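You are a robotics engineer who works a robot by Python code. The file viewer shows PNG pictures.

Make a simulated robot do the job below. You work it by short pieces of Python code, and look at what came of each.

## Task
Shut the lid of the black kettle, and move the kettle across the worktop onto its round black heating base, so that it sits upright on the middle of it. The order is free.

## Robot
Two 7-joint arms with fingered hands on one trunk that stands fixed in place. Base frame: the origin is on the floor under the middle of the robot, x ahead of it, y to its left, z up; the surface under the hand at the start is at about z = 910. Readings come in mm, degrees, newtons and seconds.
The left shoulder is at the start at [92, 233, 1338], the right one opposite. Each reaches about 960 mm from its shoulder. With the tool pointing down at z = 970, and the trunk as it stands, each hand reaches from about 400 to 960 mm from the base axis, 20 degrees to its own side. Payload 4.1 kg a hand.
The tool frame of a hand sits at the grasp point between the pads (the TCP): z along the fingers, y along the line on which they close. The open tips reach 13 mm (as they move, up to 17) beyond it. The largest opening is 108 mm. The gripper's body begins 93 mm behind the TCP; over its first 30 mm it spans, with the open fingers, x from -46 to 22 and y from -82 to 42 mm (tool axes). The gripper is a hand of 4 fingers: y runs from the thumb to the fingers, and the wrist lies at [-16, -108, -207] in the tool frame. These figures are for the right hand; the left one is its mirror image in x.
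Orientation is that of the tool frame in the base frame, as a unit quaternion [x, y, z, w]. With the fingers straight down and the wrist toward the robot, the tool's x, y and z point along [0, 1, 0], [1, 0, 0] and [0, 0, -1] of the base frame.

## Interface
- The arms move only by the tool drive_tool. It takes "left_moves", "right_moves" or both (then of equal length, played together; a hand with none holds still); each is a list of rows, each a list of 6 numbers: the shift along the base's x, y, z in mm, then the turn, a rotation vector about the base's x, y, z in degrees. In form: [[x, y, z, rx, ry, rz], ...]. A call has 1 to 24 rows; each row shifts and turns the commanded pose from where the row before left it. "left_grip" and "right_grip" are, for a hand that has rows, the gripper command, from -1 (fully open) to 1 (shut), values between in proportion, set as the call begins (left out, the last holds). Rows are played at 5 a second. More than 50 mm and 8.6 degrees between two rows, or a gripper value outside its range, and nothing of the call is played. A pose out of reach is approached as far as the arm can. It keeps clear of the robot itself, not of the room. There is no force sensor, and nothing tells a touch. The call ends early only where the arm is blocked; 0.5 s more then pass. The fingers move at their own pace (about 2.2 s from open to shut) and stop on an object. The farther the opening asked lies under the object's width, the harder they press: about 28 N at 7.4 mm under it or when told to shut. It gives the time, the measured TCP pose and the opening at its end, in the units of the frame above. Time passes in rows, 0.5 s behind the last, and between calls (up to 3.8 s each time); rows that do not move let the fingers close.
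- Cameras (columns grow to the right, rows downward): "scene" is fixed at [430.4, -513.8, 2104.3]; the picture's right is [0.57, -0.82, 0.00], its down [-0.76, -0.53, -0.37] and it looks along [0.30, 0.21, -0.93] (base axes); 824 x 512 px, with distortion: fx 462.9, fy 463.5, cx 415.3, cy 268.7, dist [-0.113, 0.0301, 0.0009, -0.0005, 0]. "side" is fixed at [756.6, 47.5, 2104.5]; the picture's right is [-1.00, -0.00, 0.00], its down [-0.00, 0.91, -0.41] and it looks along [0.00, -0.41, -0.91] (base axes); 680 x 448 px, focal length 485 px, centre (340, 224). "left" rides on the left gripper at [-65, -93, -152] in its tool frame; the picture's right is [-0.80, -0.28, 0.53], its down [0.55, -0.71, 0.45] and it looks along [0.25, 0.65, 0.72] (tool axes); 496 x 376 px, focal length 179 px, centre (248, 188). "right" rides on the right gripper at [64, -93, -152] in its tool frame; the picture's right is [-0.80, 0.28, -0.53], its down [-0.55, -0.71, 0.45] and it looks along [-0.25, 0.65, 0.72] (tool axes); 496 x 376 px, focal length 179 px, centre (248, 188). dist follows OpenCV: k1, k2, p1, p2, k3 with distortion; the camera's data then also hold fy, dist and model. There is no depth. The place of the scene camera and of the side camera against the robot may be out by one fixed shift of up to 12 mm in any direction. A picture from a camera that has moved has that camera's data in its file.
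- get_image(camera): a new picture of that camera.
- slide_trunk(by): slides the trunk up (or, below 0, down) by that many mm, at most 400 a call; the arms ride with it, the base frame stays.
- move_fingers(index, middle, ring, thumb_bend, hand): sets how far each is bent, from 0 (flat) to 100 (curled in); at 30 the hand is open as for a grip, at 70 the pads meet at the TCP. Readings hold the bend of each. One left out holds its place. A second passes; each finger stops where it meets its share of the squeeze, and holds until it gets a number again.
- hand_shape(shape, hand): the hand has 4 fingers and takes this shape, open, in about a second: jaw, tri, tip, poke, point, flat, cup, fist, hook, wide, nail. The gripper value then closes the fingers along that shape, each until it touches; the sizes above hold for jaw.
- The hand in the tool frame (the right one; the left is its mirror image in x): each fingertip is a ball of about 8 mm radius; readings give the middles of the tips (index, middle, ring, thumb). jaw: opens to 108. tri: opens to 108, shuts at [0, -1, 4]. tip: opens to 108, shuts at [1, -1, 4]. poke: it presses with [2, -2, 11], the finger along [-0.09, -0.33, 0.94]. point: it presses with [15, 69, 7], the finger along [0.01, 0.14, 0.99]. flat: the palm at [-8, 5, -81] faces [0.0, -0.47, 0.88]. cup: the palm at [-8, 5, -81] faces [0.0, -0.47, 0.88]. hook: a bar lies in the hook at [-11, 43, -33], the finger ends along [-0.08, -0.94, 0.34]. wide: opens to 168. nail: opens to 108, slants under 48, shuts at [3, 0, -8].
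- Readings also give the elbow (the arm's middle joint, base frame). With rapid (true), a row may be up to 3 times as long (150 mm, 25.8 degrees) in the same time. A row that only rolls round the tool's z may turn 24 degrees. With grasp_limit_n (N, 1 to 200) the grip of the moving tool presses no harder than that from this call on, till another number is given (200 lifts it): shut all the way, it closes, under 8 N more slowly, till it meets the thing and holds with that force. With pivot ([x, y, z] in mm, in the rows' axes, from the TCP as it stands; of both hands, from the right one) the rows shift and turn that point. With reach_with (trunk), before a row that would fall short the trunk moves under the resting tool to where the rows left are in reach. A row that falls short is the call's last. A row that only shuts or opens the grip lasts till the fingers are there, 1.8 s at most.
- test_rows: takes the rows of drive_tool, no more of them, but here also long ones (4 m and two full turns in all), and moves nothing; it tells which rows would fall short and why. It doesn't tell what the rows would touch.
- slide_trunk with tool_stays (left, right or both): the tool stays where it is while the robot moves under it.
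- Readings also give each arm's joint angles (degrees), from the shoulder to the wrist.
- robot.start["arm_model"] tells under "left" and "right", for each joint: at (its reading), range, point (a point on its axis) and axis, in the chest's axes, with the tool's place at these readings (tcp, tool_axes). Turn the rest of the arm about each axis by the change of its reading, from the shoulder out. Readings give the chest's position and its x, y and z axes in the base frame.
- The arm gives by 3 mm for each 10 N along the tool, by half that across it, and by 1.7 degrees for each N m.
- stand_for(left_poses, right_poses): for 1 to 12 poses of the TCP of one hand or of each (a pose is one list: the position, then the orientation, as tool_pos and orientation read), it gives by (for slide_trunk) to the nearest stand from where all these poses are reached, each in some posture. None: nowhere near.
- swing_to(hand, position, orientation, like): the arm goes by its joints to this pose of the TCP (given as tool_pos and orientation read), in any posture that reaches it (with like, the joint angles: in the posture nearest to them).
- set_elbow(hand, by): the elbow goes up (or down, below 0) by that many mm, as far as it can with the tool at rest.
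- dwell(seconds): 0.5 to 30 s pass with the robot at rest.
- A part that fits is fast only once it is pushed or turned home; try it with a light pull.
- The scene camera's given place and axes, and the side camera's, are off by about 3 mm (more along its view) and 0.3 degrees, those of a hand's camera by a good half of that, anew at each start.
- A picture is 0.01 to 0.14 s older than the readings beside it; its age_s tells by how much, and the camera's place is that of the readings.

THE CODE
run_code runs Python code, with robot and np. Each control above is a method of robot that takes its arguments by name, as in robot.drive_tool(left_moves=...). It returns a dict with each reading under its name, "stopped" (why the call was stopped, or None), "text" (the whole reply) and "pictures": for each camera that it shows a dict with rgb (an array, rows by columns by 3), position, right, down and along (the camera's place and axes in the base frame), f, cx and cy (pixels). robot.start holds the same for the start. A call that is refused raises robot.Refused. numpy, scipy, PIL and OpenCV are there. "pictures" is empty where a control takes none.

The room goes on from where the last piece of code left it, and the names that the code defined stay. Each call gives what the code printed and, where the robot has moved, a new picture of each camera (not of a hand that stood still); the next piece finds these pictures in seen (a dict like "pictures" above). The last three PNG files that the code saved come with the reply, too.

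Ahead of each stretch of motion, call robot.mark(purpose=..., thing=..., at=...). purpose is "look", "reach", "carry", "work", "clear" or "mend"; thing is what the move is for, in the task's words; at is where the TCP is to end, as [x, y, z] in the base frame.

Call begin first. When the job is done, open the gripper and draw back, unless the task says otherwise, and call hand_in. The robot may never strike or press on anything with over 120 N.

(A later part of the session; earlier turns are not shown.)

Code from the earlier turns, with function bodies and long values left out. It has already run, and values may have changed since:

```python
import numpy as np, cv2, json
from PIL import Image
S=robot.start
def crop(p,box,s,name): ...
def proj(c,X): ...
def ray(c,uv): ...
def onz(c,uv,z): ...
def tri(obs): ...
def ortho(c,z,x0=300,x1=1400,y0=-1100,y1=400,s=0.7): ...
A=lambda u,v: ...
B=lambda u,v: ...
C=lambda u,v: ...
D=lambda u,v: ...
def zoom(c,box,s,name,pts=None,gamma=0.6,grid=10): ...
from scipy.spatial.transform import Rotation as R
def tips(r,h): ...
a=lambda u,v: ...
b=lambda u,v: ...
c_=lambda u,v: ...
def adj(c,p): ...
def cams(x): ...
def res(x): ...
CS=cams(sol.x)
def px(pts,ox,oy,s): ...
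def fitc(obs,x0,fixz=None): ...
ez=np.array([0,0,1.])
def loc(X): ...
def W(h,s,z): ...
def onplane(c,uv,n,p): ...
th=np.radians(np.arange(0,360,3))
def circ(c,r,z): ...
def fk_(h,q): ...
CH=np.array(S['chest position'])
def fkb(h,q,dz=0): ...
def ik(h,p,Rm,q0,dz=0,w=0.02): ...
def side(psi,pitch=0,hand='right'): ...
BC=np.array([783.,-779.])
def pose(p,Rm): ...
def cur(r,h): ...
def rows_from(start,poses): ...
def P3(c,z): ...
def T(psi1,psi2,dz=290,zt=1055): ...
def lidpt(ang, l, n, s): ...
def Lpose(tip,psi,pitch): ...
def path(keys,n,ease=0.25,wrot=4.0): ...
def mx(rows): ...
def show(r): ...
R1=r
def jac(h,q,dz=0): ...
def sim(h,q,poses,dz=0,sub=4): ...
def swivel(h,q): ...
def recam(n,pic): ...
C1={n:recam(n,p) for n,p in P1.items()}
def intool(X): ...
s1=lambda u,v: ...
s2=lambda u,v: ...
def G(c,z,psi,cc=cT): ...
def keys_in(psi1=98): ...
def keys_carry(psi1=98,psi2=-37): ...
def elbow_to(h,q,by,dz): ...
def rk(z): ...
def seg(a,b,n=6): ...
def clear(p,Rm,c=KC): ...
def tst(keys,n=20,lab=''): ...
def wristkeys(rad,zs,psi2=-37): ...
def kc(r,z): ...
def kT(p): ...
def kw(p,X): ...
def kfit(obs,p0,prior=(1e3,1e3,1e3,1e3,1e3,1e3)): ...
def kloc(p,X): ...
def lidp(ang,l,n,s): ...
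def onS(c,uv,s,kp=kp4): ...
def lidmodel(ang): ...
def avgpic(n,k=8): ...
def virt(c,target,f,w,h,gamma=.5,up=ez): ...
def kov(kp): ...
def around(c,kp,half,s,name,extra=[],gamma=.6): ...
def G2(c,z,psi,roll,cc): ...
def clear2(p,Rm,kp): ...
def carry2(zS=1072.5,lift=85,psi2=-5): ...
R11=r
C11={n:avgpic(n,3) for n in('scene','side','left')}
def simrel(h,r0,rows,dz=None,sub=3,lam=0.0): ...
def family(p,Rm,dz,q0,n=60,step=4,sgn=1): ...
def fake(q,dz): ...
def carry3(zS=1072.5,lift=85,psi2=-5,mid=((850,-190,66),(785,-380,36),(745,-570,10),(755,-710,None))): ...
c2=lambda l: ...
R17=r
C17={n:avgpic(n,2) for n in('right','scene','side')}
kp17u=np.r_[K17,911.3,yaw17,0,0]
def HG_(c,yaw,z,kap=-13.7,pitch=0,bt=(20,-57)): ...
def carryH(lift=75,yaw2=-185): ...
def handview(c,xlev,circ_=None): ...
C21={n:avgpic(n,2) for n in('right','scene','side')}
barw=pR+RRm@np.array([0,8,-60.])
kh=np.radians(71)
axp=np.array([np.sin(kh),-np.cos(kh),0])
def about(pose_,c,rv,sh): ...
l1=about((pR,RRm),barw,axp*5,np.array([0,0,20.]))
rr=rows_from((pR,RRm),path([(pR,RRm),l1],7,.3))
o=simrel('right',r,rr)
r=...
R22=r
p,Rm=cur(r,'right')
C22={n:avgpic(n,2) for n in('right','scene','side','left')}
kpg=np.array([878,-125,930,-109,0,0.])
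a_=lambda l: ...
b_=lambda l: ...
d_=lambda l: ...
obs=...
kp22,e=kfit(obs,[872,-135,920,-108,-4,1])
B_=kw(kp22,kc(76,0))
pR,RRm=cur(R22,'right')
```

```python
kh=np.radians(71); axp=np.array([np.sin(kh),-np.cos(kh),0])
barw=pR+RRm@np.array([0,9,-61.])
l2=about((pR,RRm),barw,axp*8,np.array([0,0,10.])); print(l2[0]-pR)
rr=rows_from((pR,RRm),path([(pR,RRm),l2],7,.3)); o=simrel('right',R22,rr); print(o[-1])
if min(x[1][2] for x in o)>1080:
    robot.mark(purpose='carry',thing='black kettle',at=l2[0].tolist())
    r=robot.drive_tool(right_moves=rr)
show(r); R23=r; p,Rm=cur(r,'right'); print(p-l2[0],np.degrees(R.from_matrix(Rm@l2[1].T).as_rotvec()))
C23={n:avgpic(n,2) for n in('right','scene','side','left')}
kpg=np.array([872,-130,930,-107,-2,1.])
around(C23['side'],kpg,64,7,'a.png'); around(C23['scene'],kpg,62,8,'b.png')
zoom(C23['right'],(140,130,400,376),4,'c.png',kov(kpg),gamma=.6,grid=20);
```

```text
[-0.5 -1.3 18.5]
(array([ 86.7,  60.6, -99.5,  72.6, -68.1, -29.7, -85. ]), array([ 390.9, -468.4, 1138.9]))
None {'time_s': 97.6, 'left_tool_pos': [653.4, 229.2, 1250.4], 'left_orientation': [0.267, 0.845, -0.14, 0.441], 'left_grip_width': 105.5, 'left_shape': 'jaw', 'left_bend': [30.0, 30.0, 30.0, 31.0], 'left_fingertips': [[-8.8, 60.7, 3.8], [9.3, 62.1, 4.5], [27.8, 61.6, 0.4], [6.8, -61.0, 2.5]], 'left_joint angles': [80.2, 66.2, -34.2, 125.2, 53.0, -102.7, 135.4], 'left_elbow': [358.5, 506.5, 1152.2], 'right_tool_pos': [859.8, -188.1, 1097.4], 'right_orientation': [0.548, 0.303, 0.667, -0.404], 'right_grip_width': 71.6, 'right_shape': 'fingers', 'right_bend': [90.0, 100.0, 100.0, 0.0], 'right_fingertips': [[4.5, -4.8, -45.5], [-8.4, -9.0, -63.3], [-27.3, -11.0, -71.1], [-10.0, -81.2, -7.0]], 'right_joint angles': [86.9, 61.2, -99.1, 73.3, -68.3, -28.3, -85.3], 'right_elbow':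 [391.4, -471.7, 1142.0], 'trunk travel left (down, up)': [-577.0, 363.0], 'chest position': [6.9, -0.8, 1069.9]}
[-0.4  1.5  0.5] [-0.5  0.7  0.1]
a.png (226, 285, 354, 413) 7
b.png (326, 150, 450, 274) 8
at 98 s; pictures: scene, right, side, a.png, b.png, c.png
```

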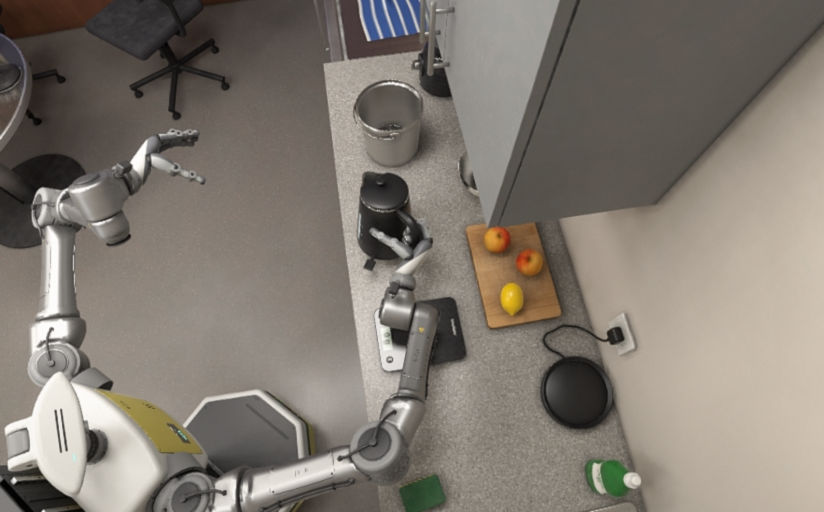

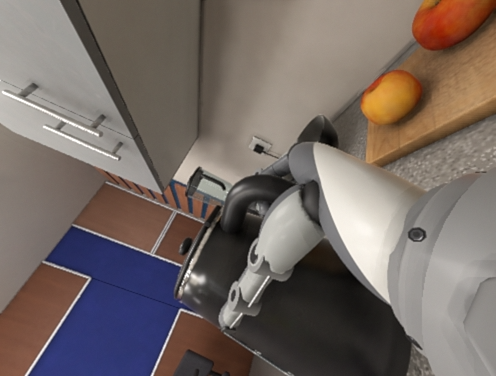

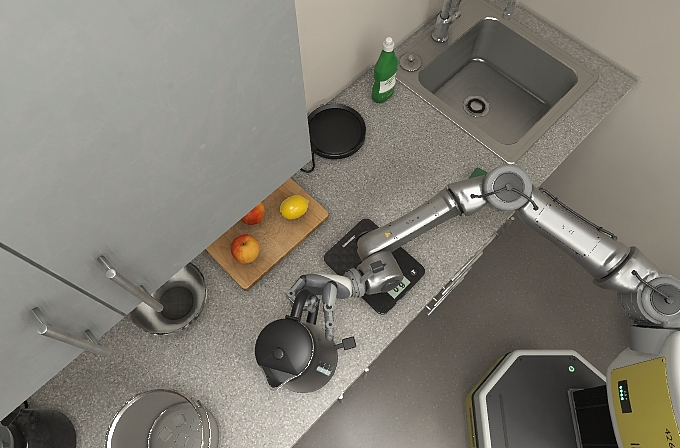

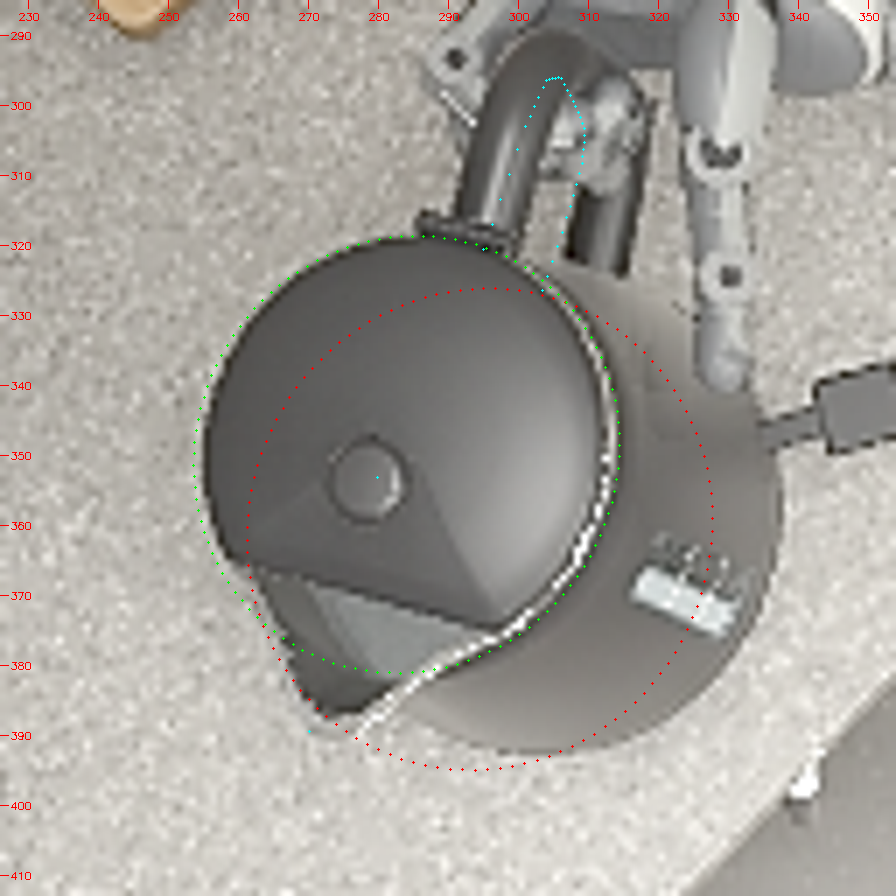

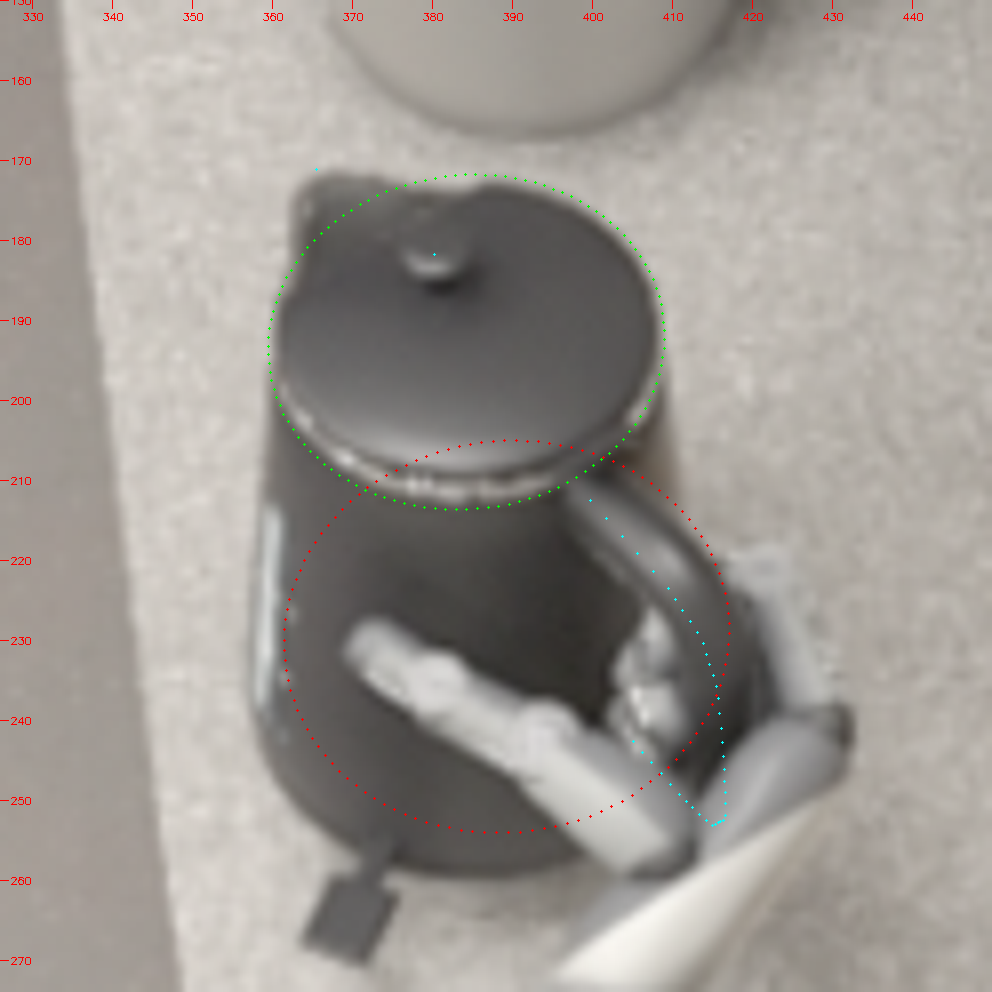

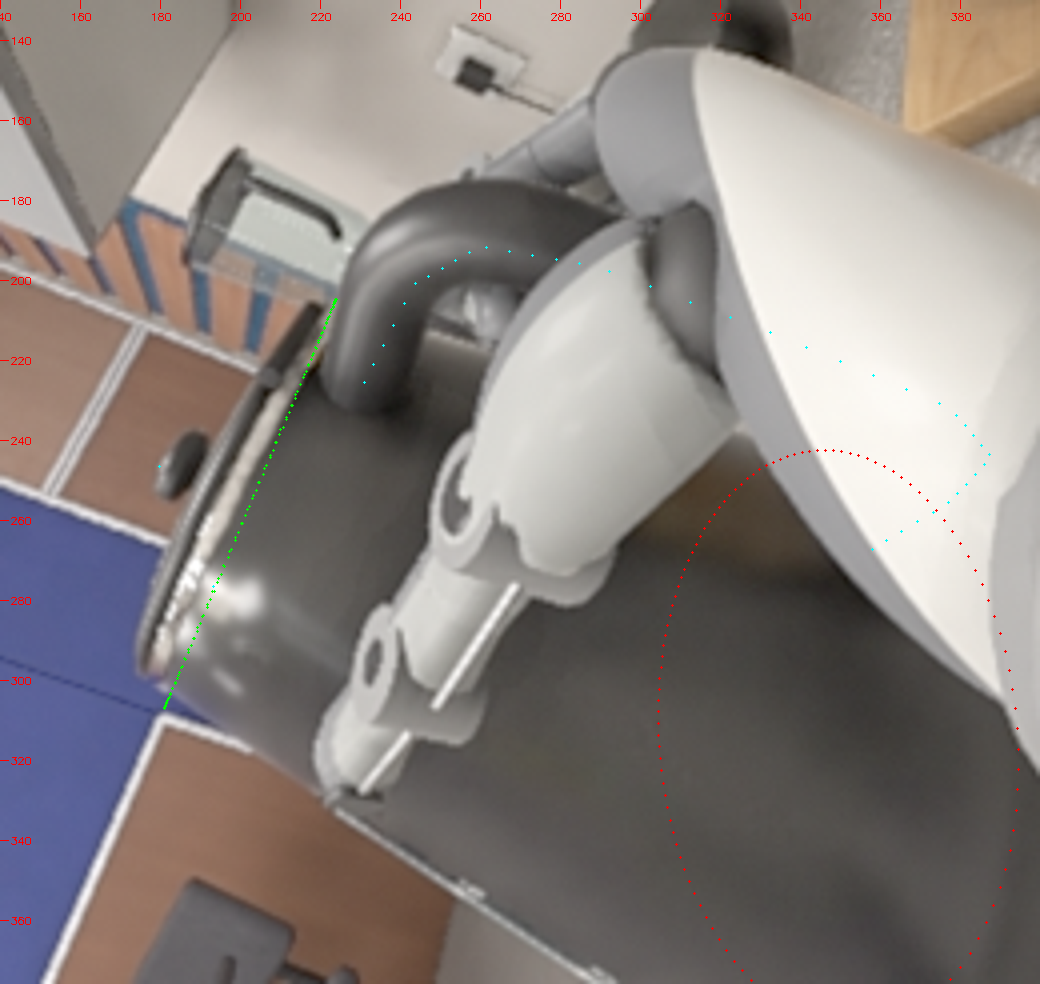

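```python
a_=lambda l:px(l,226,285,7); b_=lambda l:px(l,326,150,8); d_=lambda l:px(l,140,130,4)
obs=[(C23['side'],'knob',a_([(367,479)])),(C23['side'],'spout',a_([(338,722)])),(C23['side'],'bot',a_([(430,722),(540,755),(640,735),(730,665),(775,570),(783,490)])),(C23['side'],'rim',a_([(620,420),(605,520),(550,605)])),
(C23['scene'],'knob',b_([(435,245)])),(C23['scene'],'bot',b_([(255,720),(290,800),(350,850),(450,880),(530,875)])),(C23['scene'],'rim',b_([(300,425),(370,480),(460,502),(530,490)])),
(C23['right'],'rim',d_([(305,345),(245,460),(185,595)]))]
kp23,e=kfit(obs,[855,-135,928,-105,-4,7]); print(kp23,e)
B_=kw(kp23,kc(76,0)); print('lowest foot',B_[B_[:,2].argmin()],'highest',B_[:,2].max())
pR,RRm=cur(R23,'right')
for hz in [(124,145),(126,100),(126,60),(100,177)]: print(hz,RRm.T@(kw(kp23,np.array([[hz[0],0,hz[1]]],float))[0]-pR))
print(kloc(kp23,tips(R23,'right')))
zoom(C23['right'],(140,130,430,376),4,'a.png',kov(kp23),gamma=.6,grid=20)
Image.fromarray(handview(C23['side'],12)).save('b.png')
around(C23['left'],kp23,80,7,'c.png');
```

```text
[ 845.9 -134.3  942.1 -103.7   -2.5    7.7] 0.8311564086766905
lowest foot [ 917.4 -110.7  931.4] highest 952.7957034233651
(124, 145) [ 11.7   9.2 -62.7]
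(126, 100) [-30.3   7.2 -78.8]
(126, 60) [-68.2   5.  -91.4]
(100, 177) [ 35.    4.6 -30.6]
[[102.3  -8.4 142.8]
 [113.8 -14.9 124.8]
 [114.9 -16.1 104.3]
 [ 42.1 -70.6 137. ]]
c.png (327, 269, 487, 376) 7
at 98 s; pictures: a.png, b.png, c.png
```

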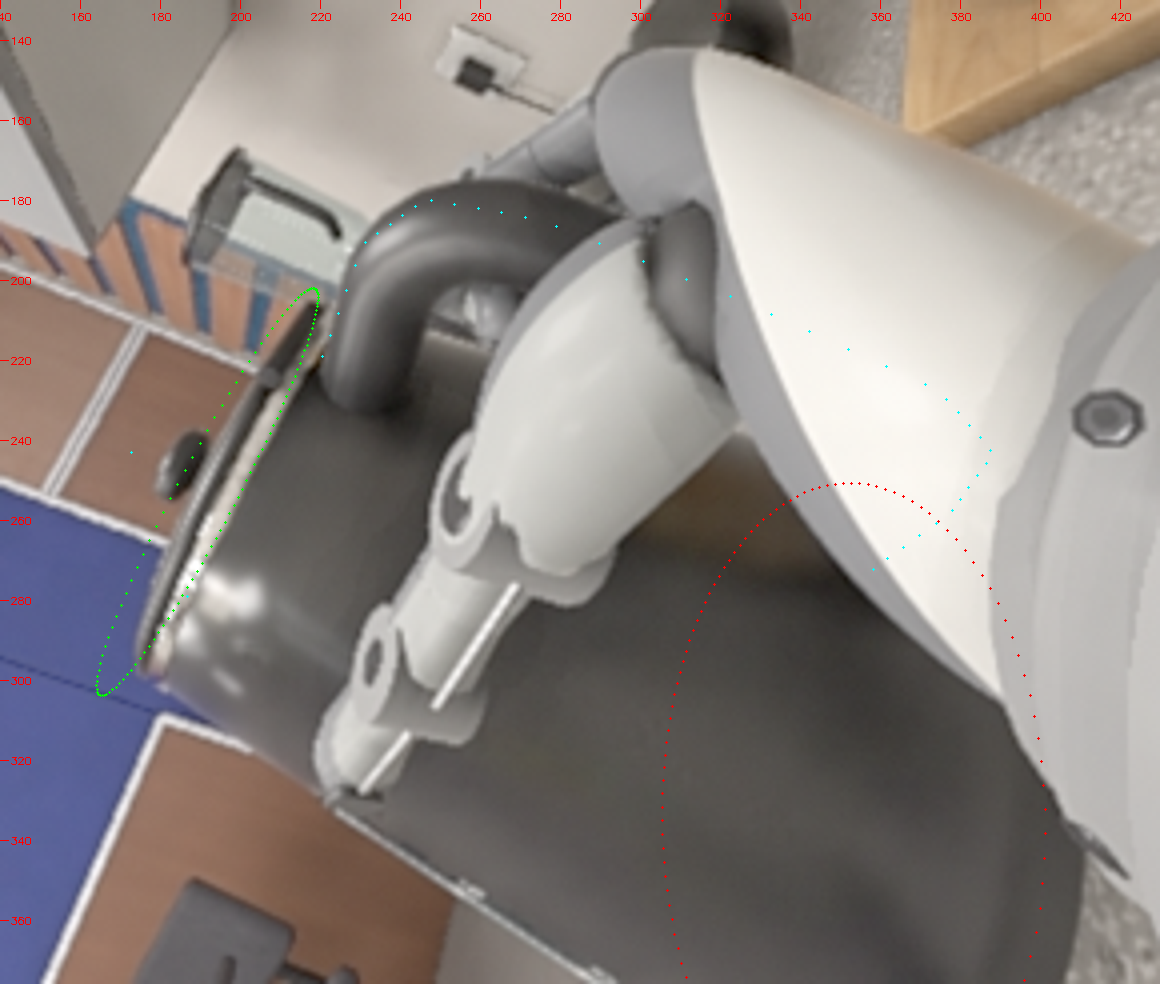

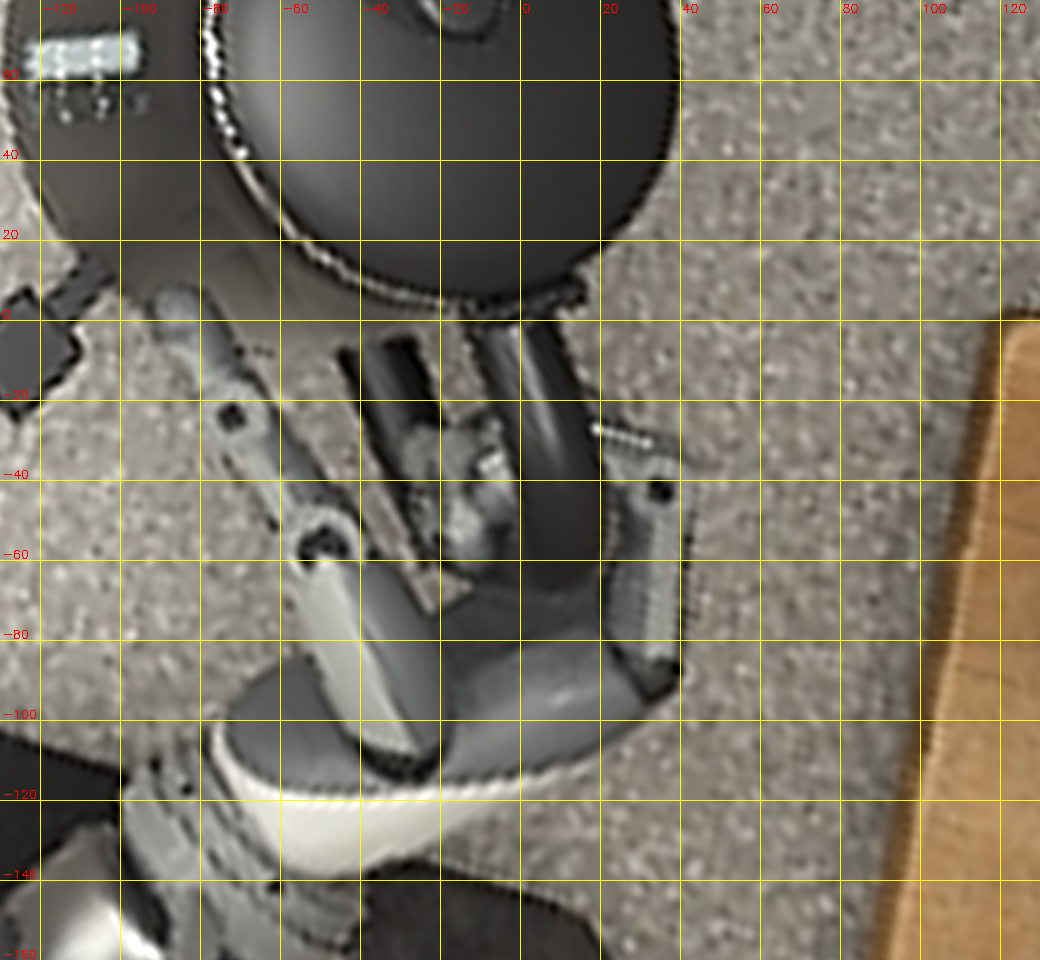

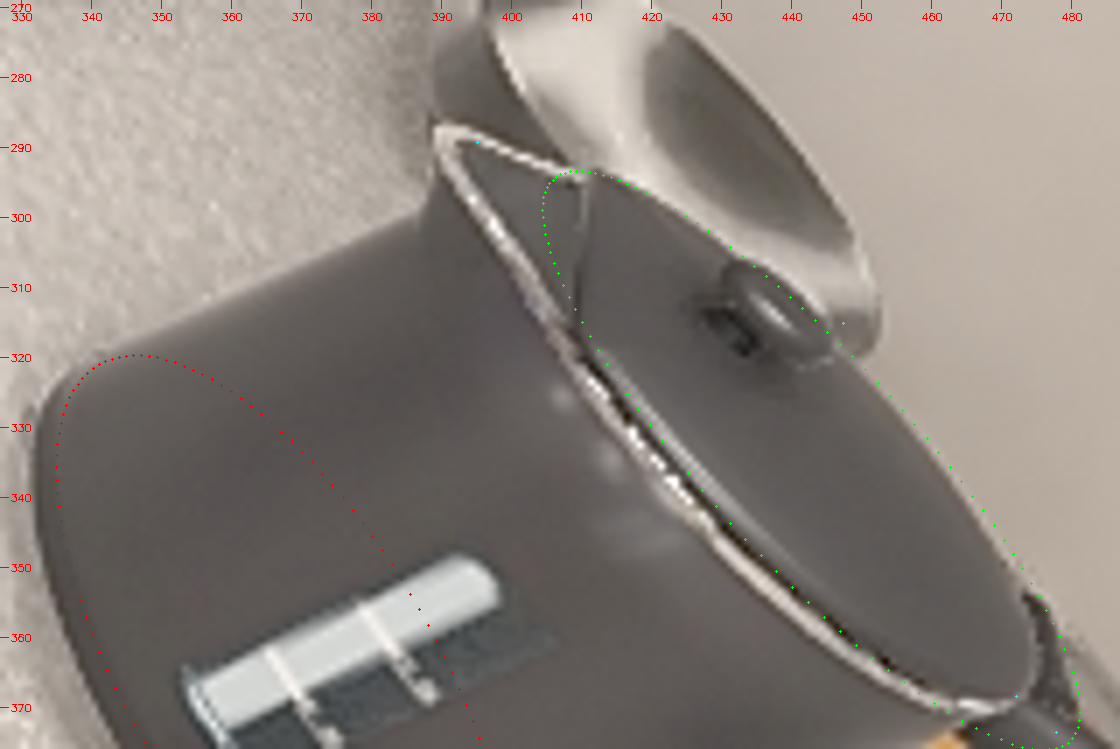

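```python
c2=lambda l:px(l,327,269,7)
obs=obs[:-1]+[(C23['right'],'knob',d_([(172,458)])),(C23['right'],'bot',d_([(1083,860),(1075,920),(1060,975)])),
(C23['left'],'knob',c2([(785,308)])),(C23['left'],'spout',c2([(436,128)])),(C23['left'],'bot',c2([(45,400),(33,470),(48,580),(90,690)])),(C23['left'],'rim',c2([(640,465),(740,580),(880,685)]))]
kp23,e=kfit(obs,[850,-135,930,-104,-3,7]); print(kp23,e)
B_=kw(kp23,kc(76,0)); print('lowest foot',B_[B_[:,2].argmin()],'highest',B_[:,2].max())
for hz in [(124,145),(126,100),(126,60),(100,177)]: print(hz,RRm.T@(kw(kp23,np.array([[hz[0],0,hz[1]]],float))[0]-pR))
print(kloc(kp23,tips(R23,'right')))
zoom(C23['right'],(140,130,430,376),4,'a.png',kov(kp23),gamma=.6,grid=20)
around(C23['left'],kp23,80,7,'c.png');
```

```text
[ 846.8 -134.   931.  -104.4   -3.     8.6] 0.6214926045145691
lowest foot [ 917.5 -108.8  919. ] highest 942.9968503223629
(124, 145) [  1.6  10.3 -62.3]
(126, 100) [-40.2   7.8 -79. ]
(126, 60) [-77.9   5.2 -92.2]
(100, 177) [ 24.4   6.2 -29.8]
[[105.6 -11.2 152.3]
 [116.9 -17.3 134. ]
 [117.8 -18.3 113.5]
 [ 46.1 -74.1 146.3]]
c.png (321, 268, 481, 376) 7
at 98 s; pictures: a.png, c.png
```

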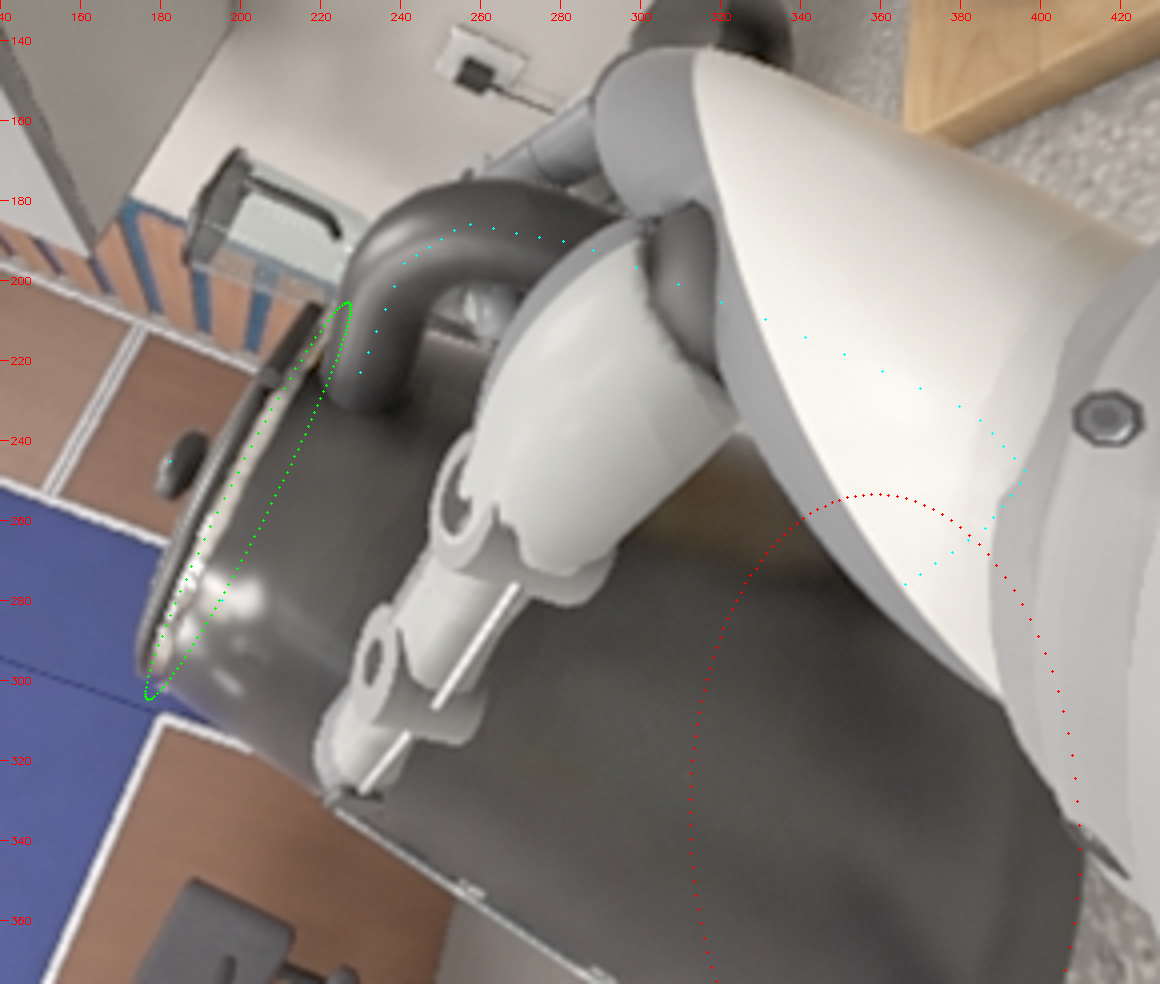

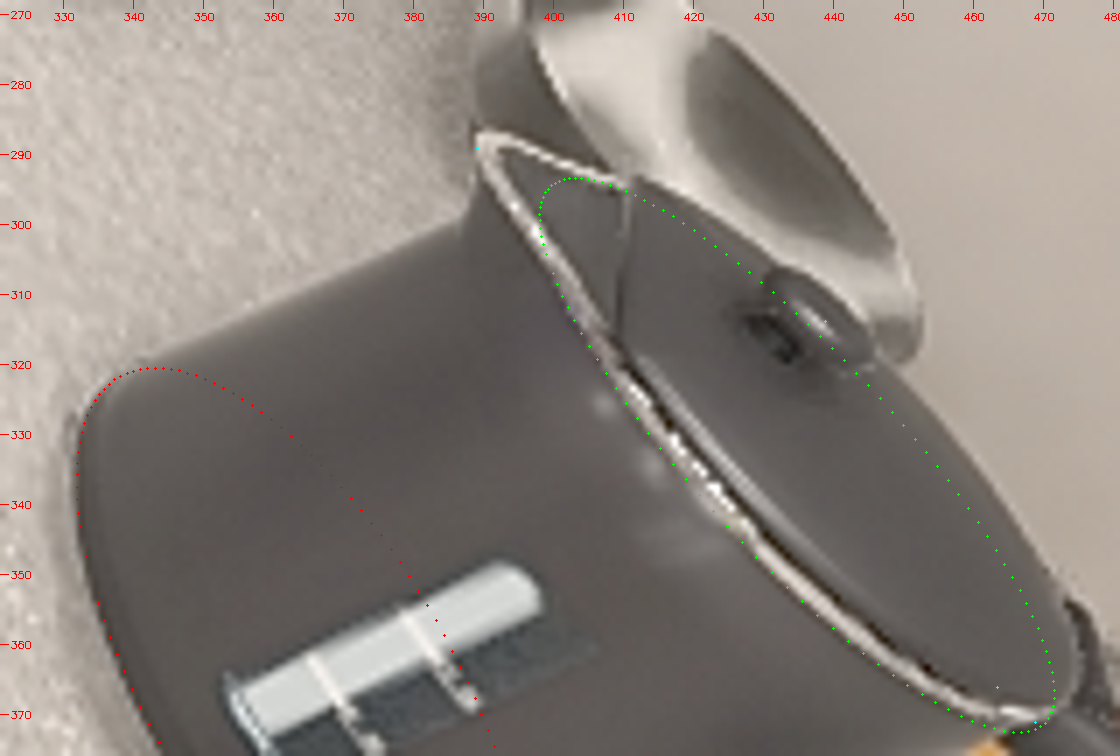

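```python
def kpose(kp): Rz,Rt=kT(kp); return kp[:3].copy(),Rt@Rz
def rel(hand,kp):
    o,Rk=kpose(kp); return Rk.T@(hand[0]-o),Rk.T@hand[1]
def handfor(rl,xyz,yaw,tilt=(0,0)):
    o,Rk=kpose(np.array([*xyz,yaw,*tilt],float)); return o+Rk@rl[0],Rk@rl[1]
RL23=rel((pR,RRm),kp23)
up1=handfor(RL23,(866,-135,955),-107); print(up1[0]-pR,'wrist',up1[0]+up1[1]@[-16,-108,-207])
rr=rows_from((pR,RRm),path([(pR,RRm),up1],8,.3)); print(mx(rr))
def carryK(rl,start,zc=985,yaw2=-188,zend=950):
    return [start]+[handfor(rl,*k) for k in [((845,-200,zc-5),-116),((790,-370,zc),-141),((745,-550,zc),-168),((745,-690,zc-8),yaw2+3),((BC[0]-4,BC[1]+4,zend),yaw2)]]
cp=path(carryK(RL23,up1),24,0)+[handfor(RL23,(*BC,921),-188)]
o=simrel('right',R23,rr+rows_from(up1,cp))
for j in list(range(3,33,4))+[32]: print(j,*o[j])
pl=cp[-1]; print('wrist at place',pl[0]+pl[1]@[-16,-108,-207])
print(robot.test_rows(right_moves=rows_from((pR,RRm),[up1]+cp[1:]+[])[:24])['text'][:300])
```

```text
[-8.3 -9.1 21. ] wrist [ 663.9 -304.  1027.9]
(np.float64(3.9), np.float64(1.5))
3 [ 85.7  61.1 -98.3  73.8 -66.7 -33.5 -88.2] [ 388.3 -472.3 1135.4]
7 [ 84.5  60.8 -97.3  73.9 -66.  -38.4 -90.3] [ 389.1 -472.5 1128.9]
11 [  84.5   73.4  -99.1   90.7  -46.8  -46.9 -111.5] [ 329.4 -527.9 1151.3]
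15 [  83.6   83.2 -101.6  102.3  -35.7  -58.8 -123.6] [ 274.1 -562.5 1162.8]
19 [  82.3   90.5 -103.2  108.6  -28.   -70.1 -131. ] [ 229.3 -582.1 1169.3]
23 [  81.2   94.2 -104.2  108.   -20.7  -79.3 -135.3] [ 205.4 -590.  1171.7]
27 [  79.7   92.8 -105.    96.8  -13.8  -81.8 -136.1] [ 213.2 -588.8 1165.6]
31 [  75.5   85.1 -106.8   72.6  -10.9  -71.5 -129.4] [ 255.7 -576.7 1137.5]
32 [  72.9   82.8 -107.6   69.8  -11.2  -71.8 -126.2] [ 265.9 -573.6 1123.3]
wrist at place [ 584.4 -605.9  993.9]
every row is in reach
right fingertips at the last pose, as now bent (base frame): [[677.0, -750.0, 1103.0], [667.0, -741.0, 1084.0], [666.0, -740.0, 1064.0], [745.0, -695.0, 1097.0]]
at 98 s; pictures: scene, side
```

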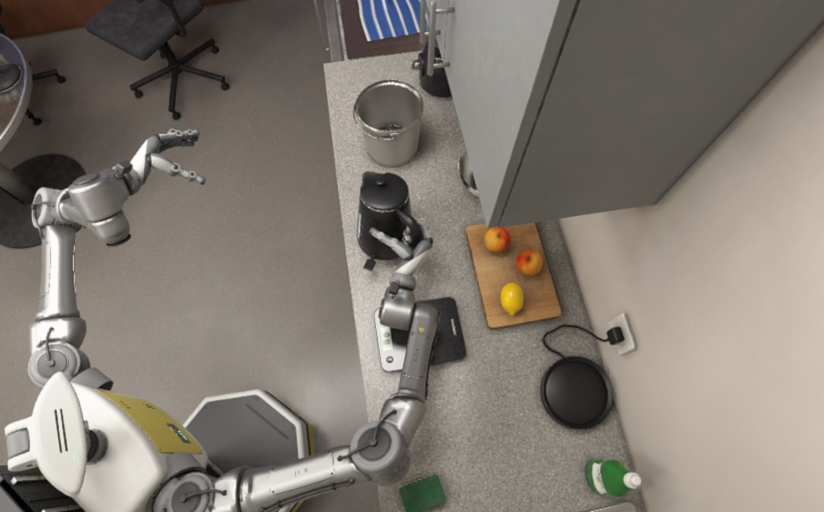

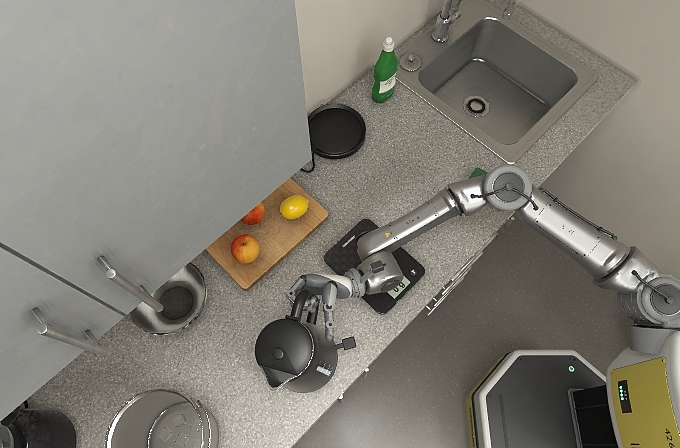

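```python
def wristframe(q,dz,off=np.zeros(3)):
    q=np.array(q,float); p,Rm,pts=fkb('right',q,dz); axs=[]
    for i in (4,5,6):
        qq=q.copy(); qq[i]+=1; a=R.from_matrix(fkb('right',qq,dz)[1]@Rm.T).as_rotvec(); axs.append(a/np.linalg.norm(a))
    w=p+Rm@np.array([-16,-108,-207.])+off
    return w,axs,pts+off
def wov(r):
    dz=r['chest position'][2]-CH[2]; off=np.array(r['right_tool_pos'])-fkb('right',r['right_joint angles'],dz)[0]
    w,axs,pts=wristframe(r['right_joint angles'],dz,off); a6=axs[1]
    u=np.cross(a6,axs[0]); u/=np.linalg.norm(u); v=np.cross(a6,u)
    ring=lambda d,rad: np.array([w+a6*d+rad*(np.cos(t)*u+np.sin(t)*v) for t in th])
    print('wrist',w,'a6',np.round(a6,2).tolist(),'pt6 along',(pts[5]-w)@a6)
    return [(np.array([w+a6*d for d in range(-120,121,10)]),(255,0,0)),(ring(-90,35),(0,255,0)),(ring(90,35),(0,0,255)),(ring(0,45),(255,255,0))],w
ims=[]
for r_,c in((S,CS['side']),(R1,C1['side']),(R1,C1['scene']),(R11,C11['scene']),(R17,C17['scene']),(R23,C23['scene'])):
    ov,w=wov(r_); u,v=proj(c,w)[0]; box=(int(u-70),int(v-70),int(u+70),int(v+70))
    ims.append(zoom(c,box,4,None,ov,gamma=.9,grid=0))
Image.fromarray(np.vstack([np.hstack(ims[:3]),np.hstack(ims[3:])])).save('a.png')
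w,axs,pts=wristframe(o[-1][0],R23['chest position'][2]-CH[2]); print('place',w,np.round(axs,2).tolist())
```

```text
wrist [ 397.5 -352.5 1582.1] a6 [-0.5, 0.78, -0.38] pt6 along 0.021000822350365548
wrist [ 519.3 -346.9 1333.1] a6 [-0.41, 0.88, -0.22] pt6 along 0.20083954172984717
wrist [ 519.3 -346.9 1333.1] a6 [-0.41, 0.88, -0.22] pt6 along 0.20083954172984717
wrist [ 716.1 -281.3 1074.2] a6 [-0.34, 0.51, 0.79] pt6 along 0.03500978884278169
wrist [ 663.9  -11.1 1065.9] a6 [0.28, 0.29, 0.91] pt6 along -0.012747792885166831
wrist [ 666.9 -307.7 1040.2] a6 [-0.4, 0.91, 0.08] pt6 along 0.1882630427063449
place [ 577.2 -604.2  999.1] [[0.83, -0.11, -0.54], [0.51, 0.54, 0.67], [0.47, -0.83, 0.31]]
at 98 s; pictures: a.png
```

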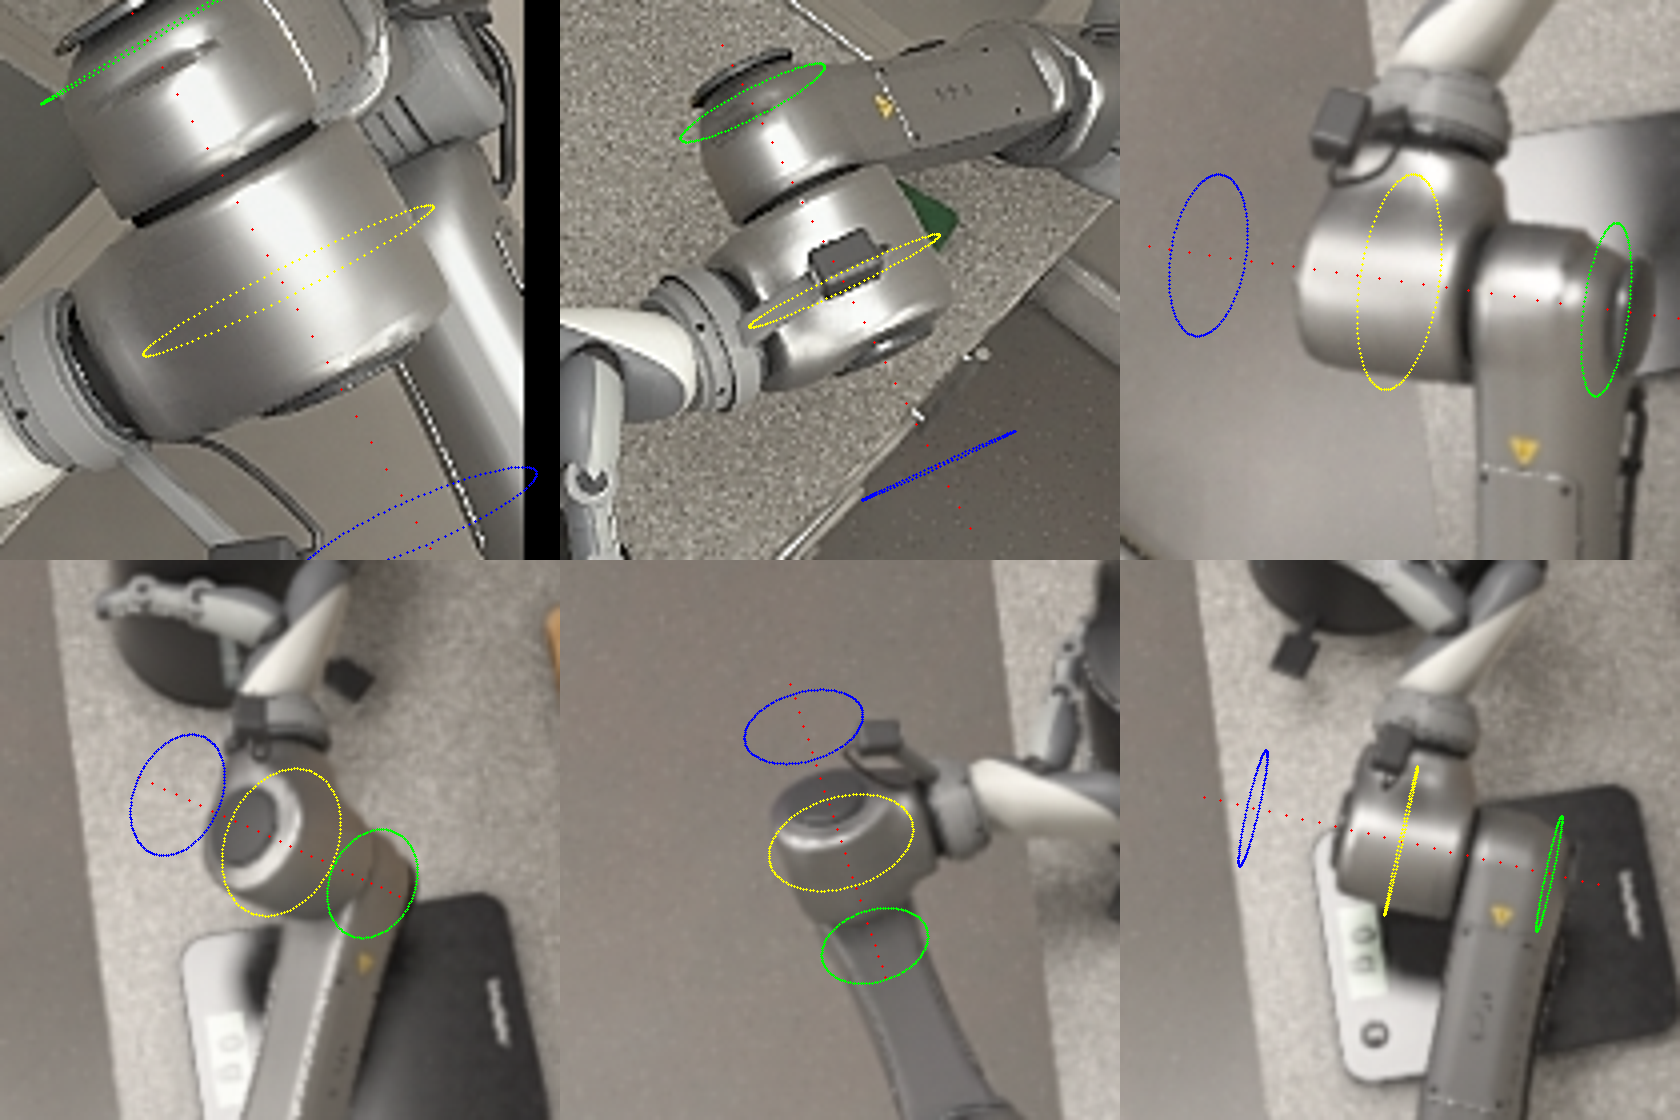

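```python
def lowest(q,dz):
    w,axs,pts=wristframe(q,dz); az=axs[1][2]; s=np.sqrt(1-az*az)
    return min(w[2]-95*az-37*s,w[2]-104*az-27*s,w[2]-40*abs(az)-48*s)-3
dz23=R23['chest position'][2]-CH[2]
oo=simrel('right',R23,rr); q1=oo[-1][0]; p1,Rm1,_=fkb('right',q1,dz23); fam=family(p1,Rm1,dz23,q1,40,3)
for yaw2 in(-188,-178,-170):
  for i in (None,9,17):
    q=q1 if i is None else fam[i][0]
    ks=[up1]+[handfor(RL23,*k) for k in [((845,-200,980),-115),((790,-370,985),-137),((745,-550,985),yaw2+14),((745,-690,977),yaw2+2),((BC[0]-4,BC[1]+4,950),yaw2),((*BC,921),yaw2)]]
    o=simrel('right',fake(q,dz23),rows_from(up1,path(ks,16,0)),sub=2); Q=np.array([x[0] for x in o])
    print(yaw2,'elbow start',fkb('right',q,dz23)[2][3][2].round(),'lowest path',min(lowest(x[0],dz23) for x in o[:-2]).round(),'end',lowest(o[-1][0],dz23).round(),'j3min',Q[:,2].min().round(),'j6min',Q[:,5].min().round(),'elbow end',o[-1][1])
# bottle outline
for uv in [(586,470),(590,488),(603,496),(600,459),(615,461),(622,497)]: print(onz(CS['scene'],uv,930).round(),onz(CS['scene'],uv,1040).round())
```

```text
-188 elbow start 1129.0 lowest path 951.0 end 905.0 j3min -107.0 j6min -87.0 elbow end [ 265.6 -573.8 1122.6]
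-188 elbow start 1184.0 lowest path 956.0 end 912.0 j3min -131.0 j6min -89.0 elbow end [ 283.8 -557.7 1159. ]
-188 elbow start 1222.0 lowest path 962.0 end 920.0 j3min -151.0 j6min -90.0 elbow end [ 304.1 -537.3 1186.8]
-178 elbow start 1129.0 lowest path 956.0 end 914.0 j3min -108.0 j6min -73.0 elbow end [ 245.6 -582.9 1126.9]
-178 elbow start 1184.0 lowest path 962.0 end 923.0 j3min -133.0 j6min -75.0 elbow end [ 264.5 -568.1 1160.2]
-178 elbow start 1222.0 lowest path 969.0 end 932.0 j3min -153.0 j6min -77.0 elbow end [ 285.9 -549.3 1186.3]
-170 elbow start 1129.0 lowest path 965.0 end 927.0 j3min -108.0 j6min -62.0 elbow end [ 236.9 -586.7 1126.4]
-170 elbow start 1184.0 lowest path 971.0 end 937.0 j3min -133.0 j6min -65.0 elbow end [ 256.1 -573.  1157.2]
-170 elbow start 1222.0 lowest path 979.0 end 944.0 j3min -154.0 j6min -68.0 elbow end [ 277.6 -555.7 1181.1]
[ 631. -887.  930.] [ 612. -853. 1040.]
[ 601. -915.  930.] [ 585. -878. 1040.]
[ 602. -950.  930.] [ 586. -910. 1040.]
[ 672. -904.  930.] [ 649. -868. 1040.]
[ 688. -938.  930.] [ 664. -899. 1040.]
[ 625. -991.  930.] [ 607. -946. 1040.]
at 98 s; pictures: none, as the robot has not moved
```

```python
robot.mark(purpose='carry',thing='black kettle',at=up1[0].tolist())
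r=robot.set_elbow(hand='right',by=52); print(r['right_elbow'],r['right_joint angles'],r['right_tool_pos'])
r=robot.drive_tool(right_moves=rr); show(r); R24=r; p,Rm=cur(r,'right'); print(p-up1[0],np.degrees(R.from_matrix(Rm@up1[1].T).as_rotvec()))
C24={n:avgpic(n,2) for n in('right','scene','side','left')}
def kpred(hand,rl):
    Rk=hand[1]@rl[1].T; o=hand[0]-Rk@rl[0]; zt=Rk[:,2]; ax=np.cross(ez,zt); rv=ax/max(np.linalg.norm(ax),1e-9)*np.arccos(min(1,zt[2]))
    Rz=R.from_rotvec(-rv).as_matrix()@Rk; return np.r_[o,np.degrees(np.arctan2(Rz[1,0],Rz[0,0])),np.degrees(rv[:2])]
kpg=kpred((p,Rm),RL23); print(kpg)
around(C24['side'],kpg,64,7,'a.png'); around(C24['scene'],kpg,62,8,'b.png')
i1=zoom(C24['right'],(140,150,430,376),3,None,kov(kpg),gamma=.6,grid=20); i2=zoom(C24['left'],(322,263,496,376),5,None,kov(kpg),gamma=.6,grid=20)
Image.fromarray(np.vstack([i1,i2])).save('c.png'); print(i1.shape)
```

```text
[396.9, -443.8, 1195.9] [99.8, 58.1, -122.6, 73.5, -62.1, -38.4, -76.1] [860.4, -189.0, 1096.6]
None {'time_s': 100.4, 'left_tool_pos': [653.6, 229.3, 1250.2], 'left_orientation': [0.267, 0.845, -0.14, 0.441], 'left_grip_width': 105.5, 'left_shape': 'jaw', 'left_bend': [30.0, 30.0, 30.0, 31.0], 'left_fingertips': [[-8.8, 60.7, 3.8], [9.3, 62.1, 4.5], [27.8, 61.6, 0.4], [6.8, -61.0, 2.5]], 'left_joint angles': [79.9, 66.3, -34.3, 125.4, 52.9, -102.6, 135.5], 'left_elbow': [354.4, 506.1, 1151.0], 'right_tool_pos': [852.2, -196.7, 1117.9], 'right_orientation': [0.494, 0.303, 0.722, -0.378], 'right_grip_width': 71.6, 'right_shape': 'fingers', 'right_bend': [90.0, 100.0, 100.0, 0.0], 'right_fingertips': [[4.5, -4.8, -45.5], [-7.0, -8.9, -62.8], [-27.3, -11.0, -71.1], [-10.0, -81.2, -7.0]], 'right_joint angles': [97.7, 58.0, -121.4, 74.5, -57.8, -48.7, -82.2], 'right_elbow': [400.6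, -444.7, 1186.6], 'trunk travel left (down, up)': [-577.0, 363.0], 'chest position': [7.7, -1.1, 1071.9]}
[ 0.7  0.5 -0.5] [-0.   0.1 -0.1]
[ 866.4 -134.6  954.4 -107.1   -0.     0.1]
a.png (229, 279, 357, 407) 7
b.png (327, 149, 451, 273) 8
(678, 870, 3)
at 100 s; pictures: scene, right, side, a.png, b.png, c.png
```

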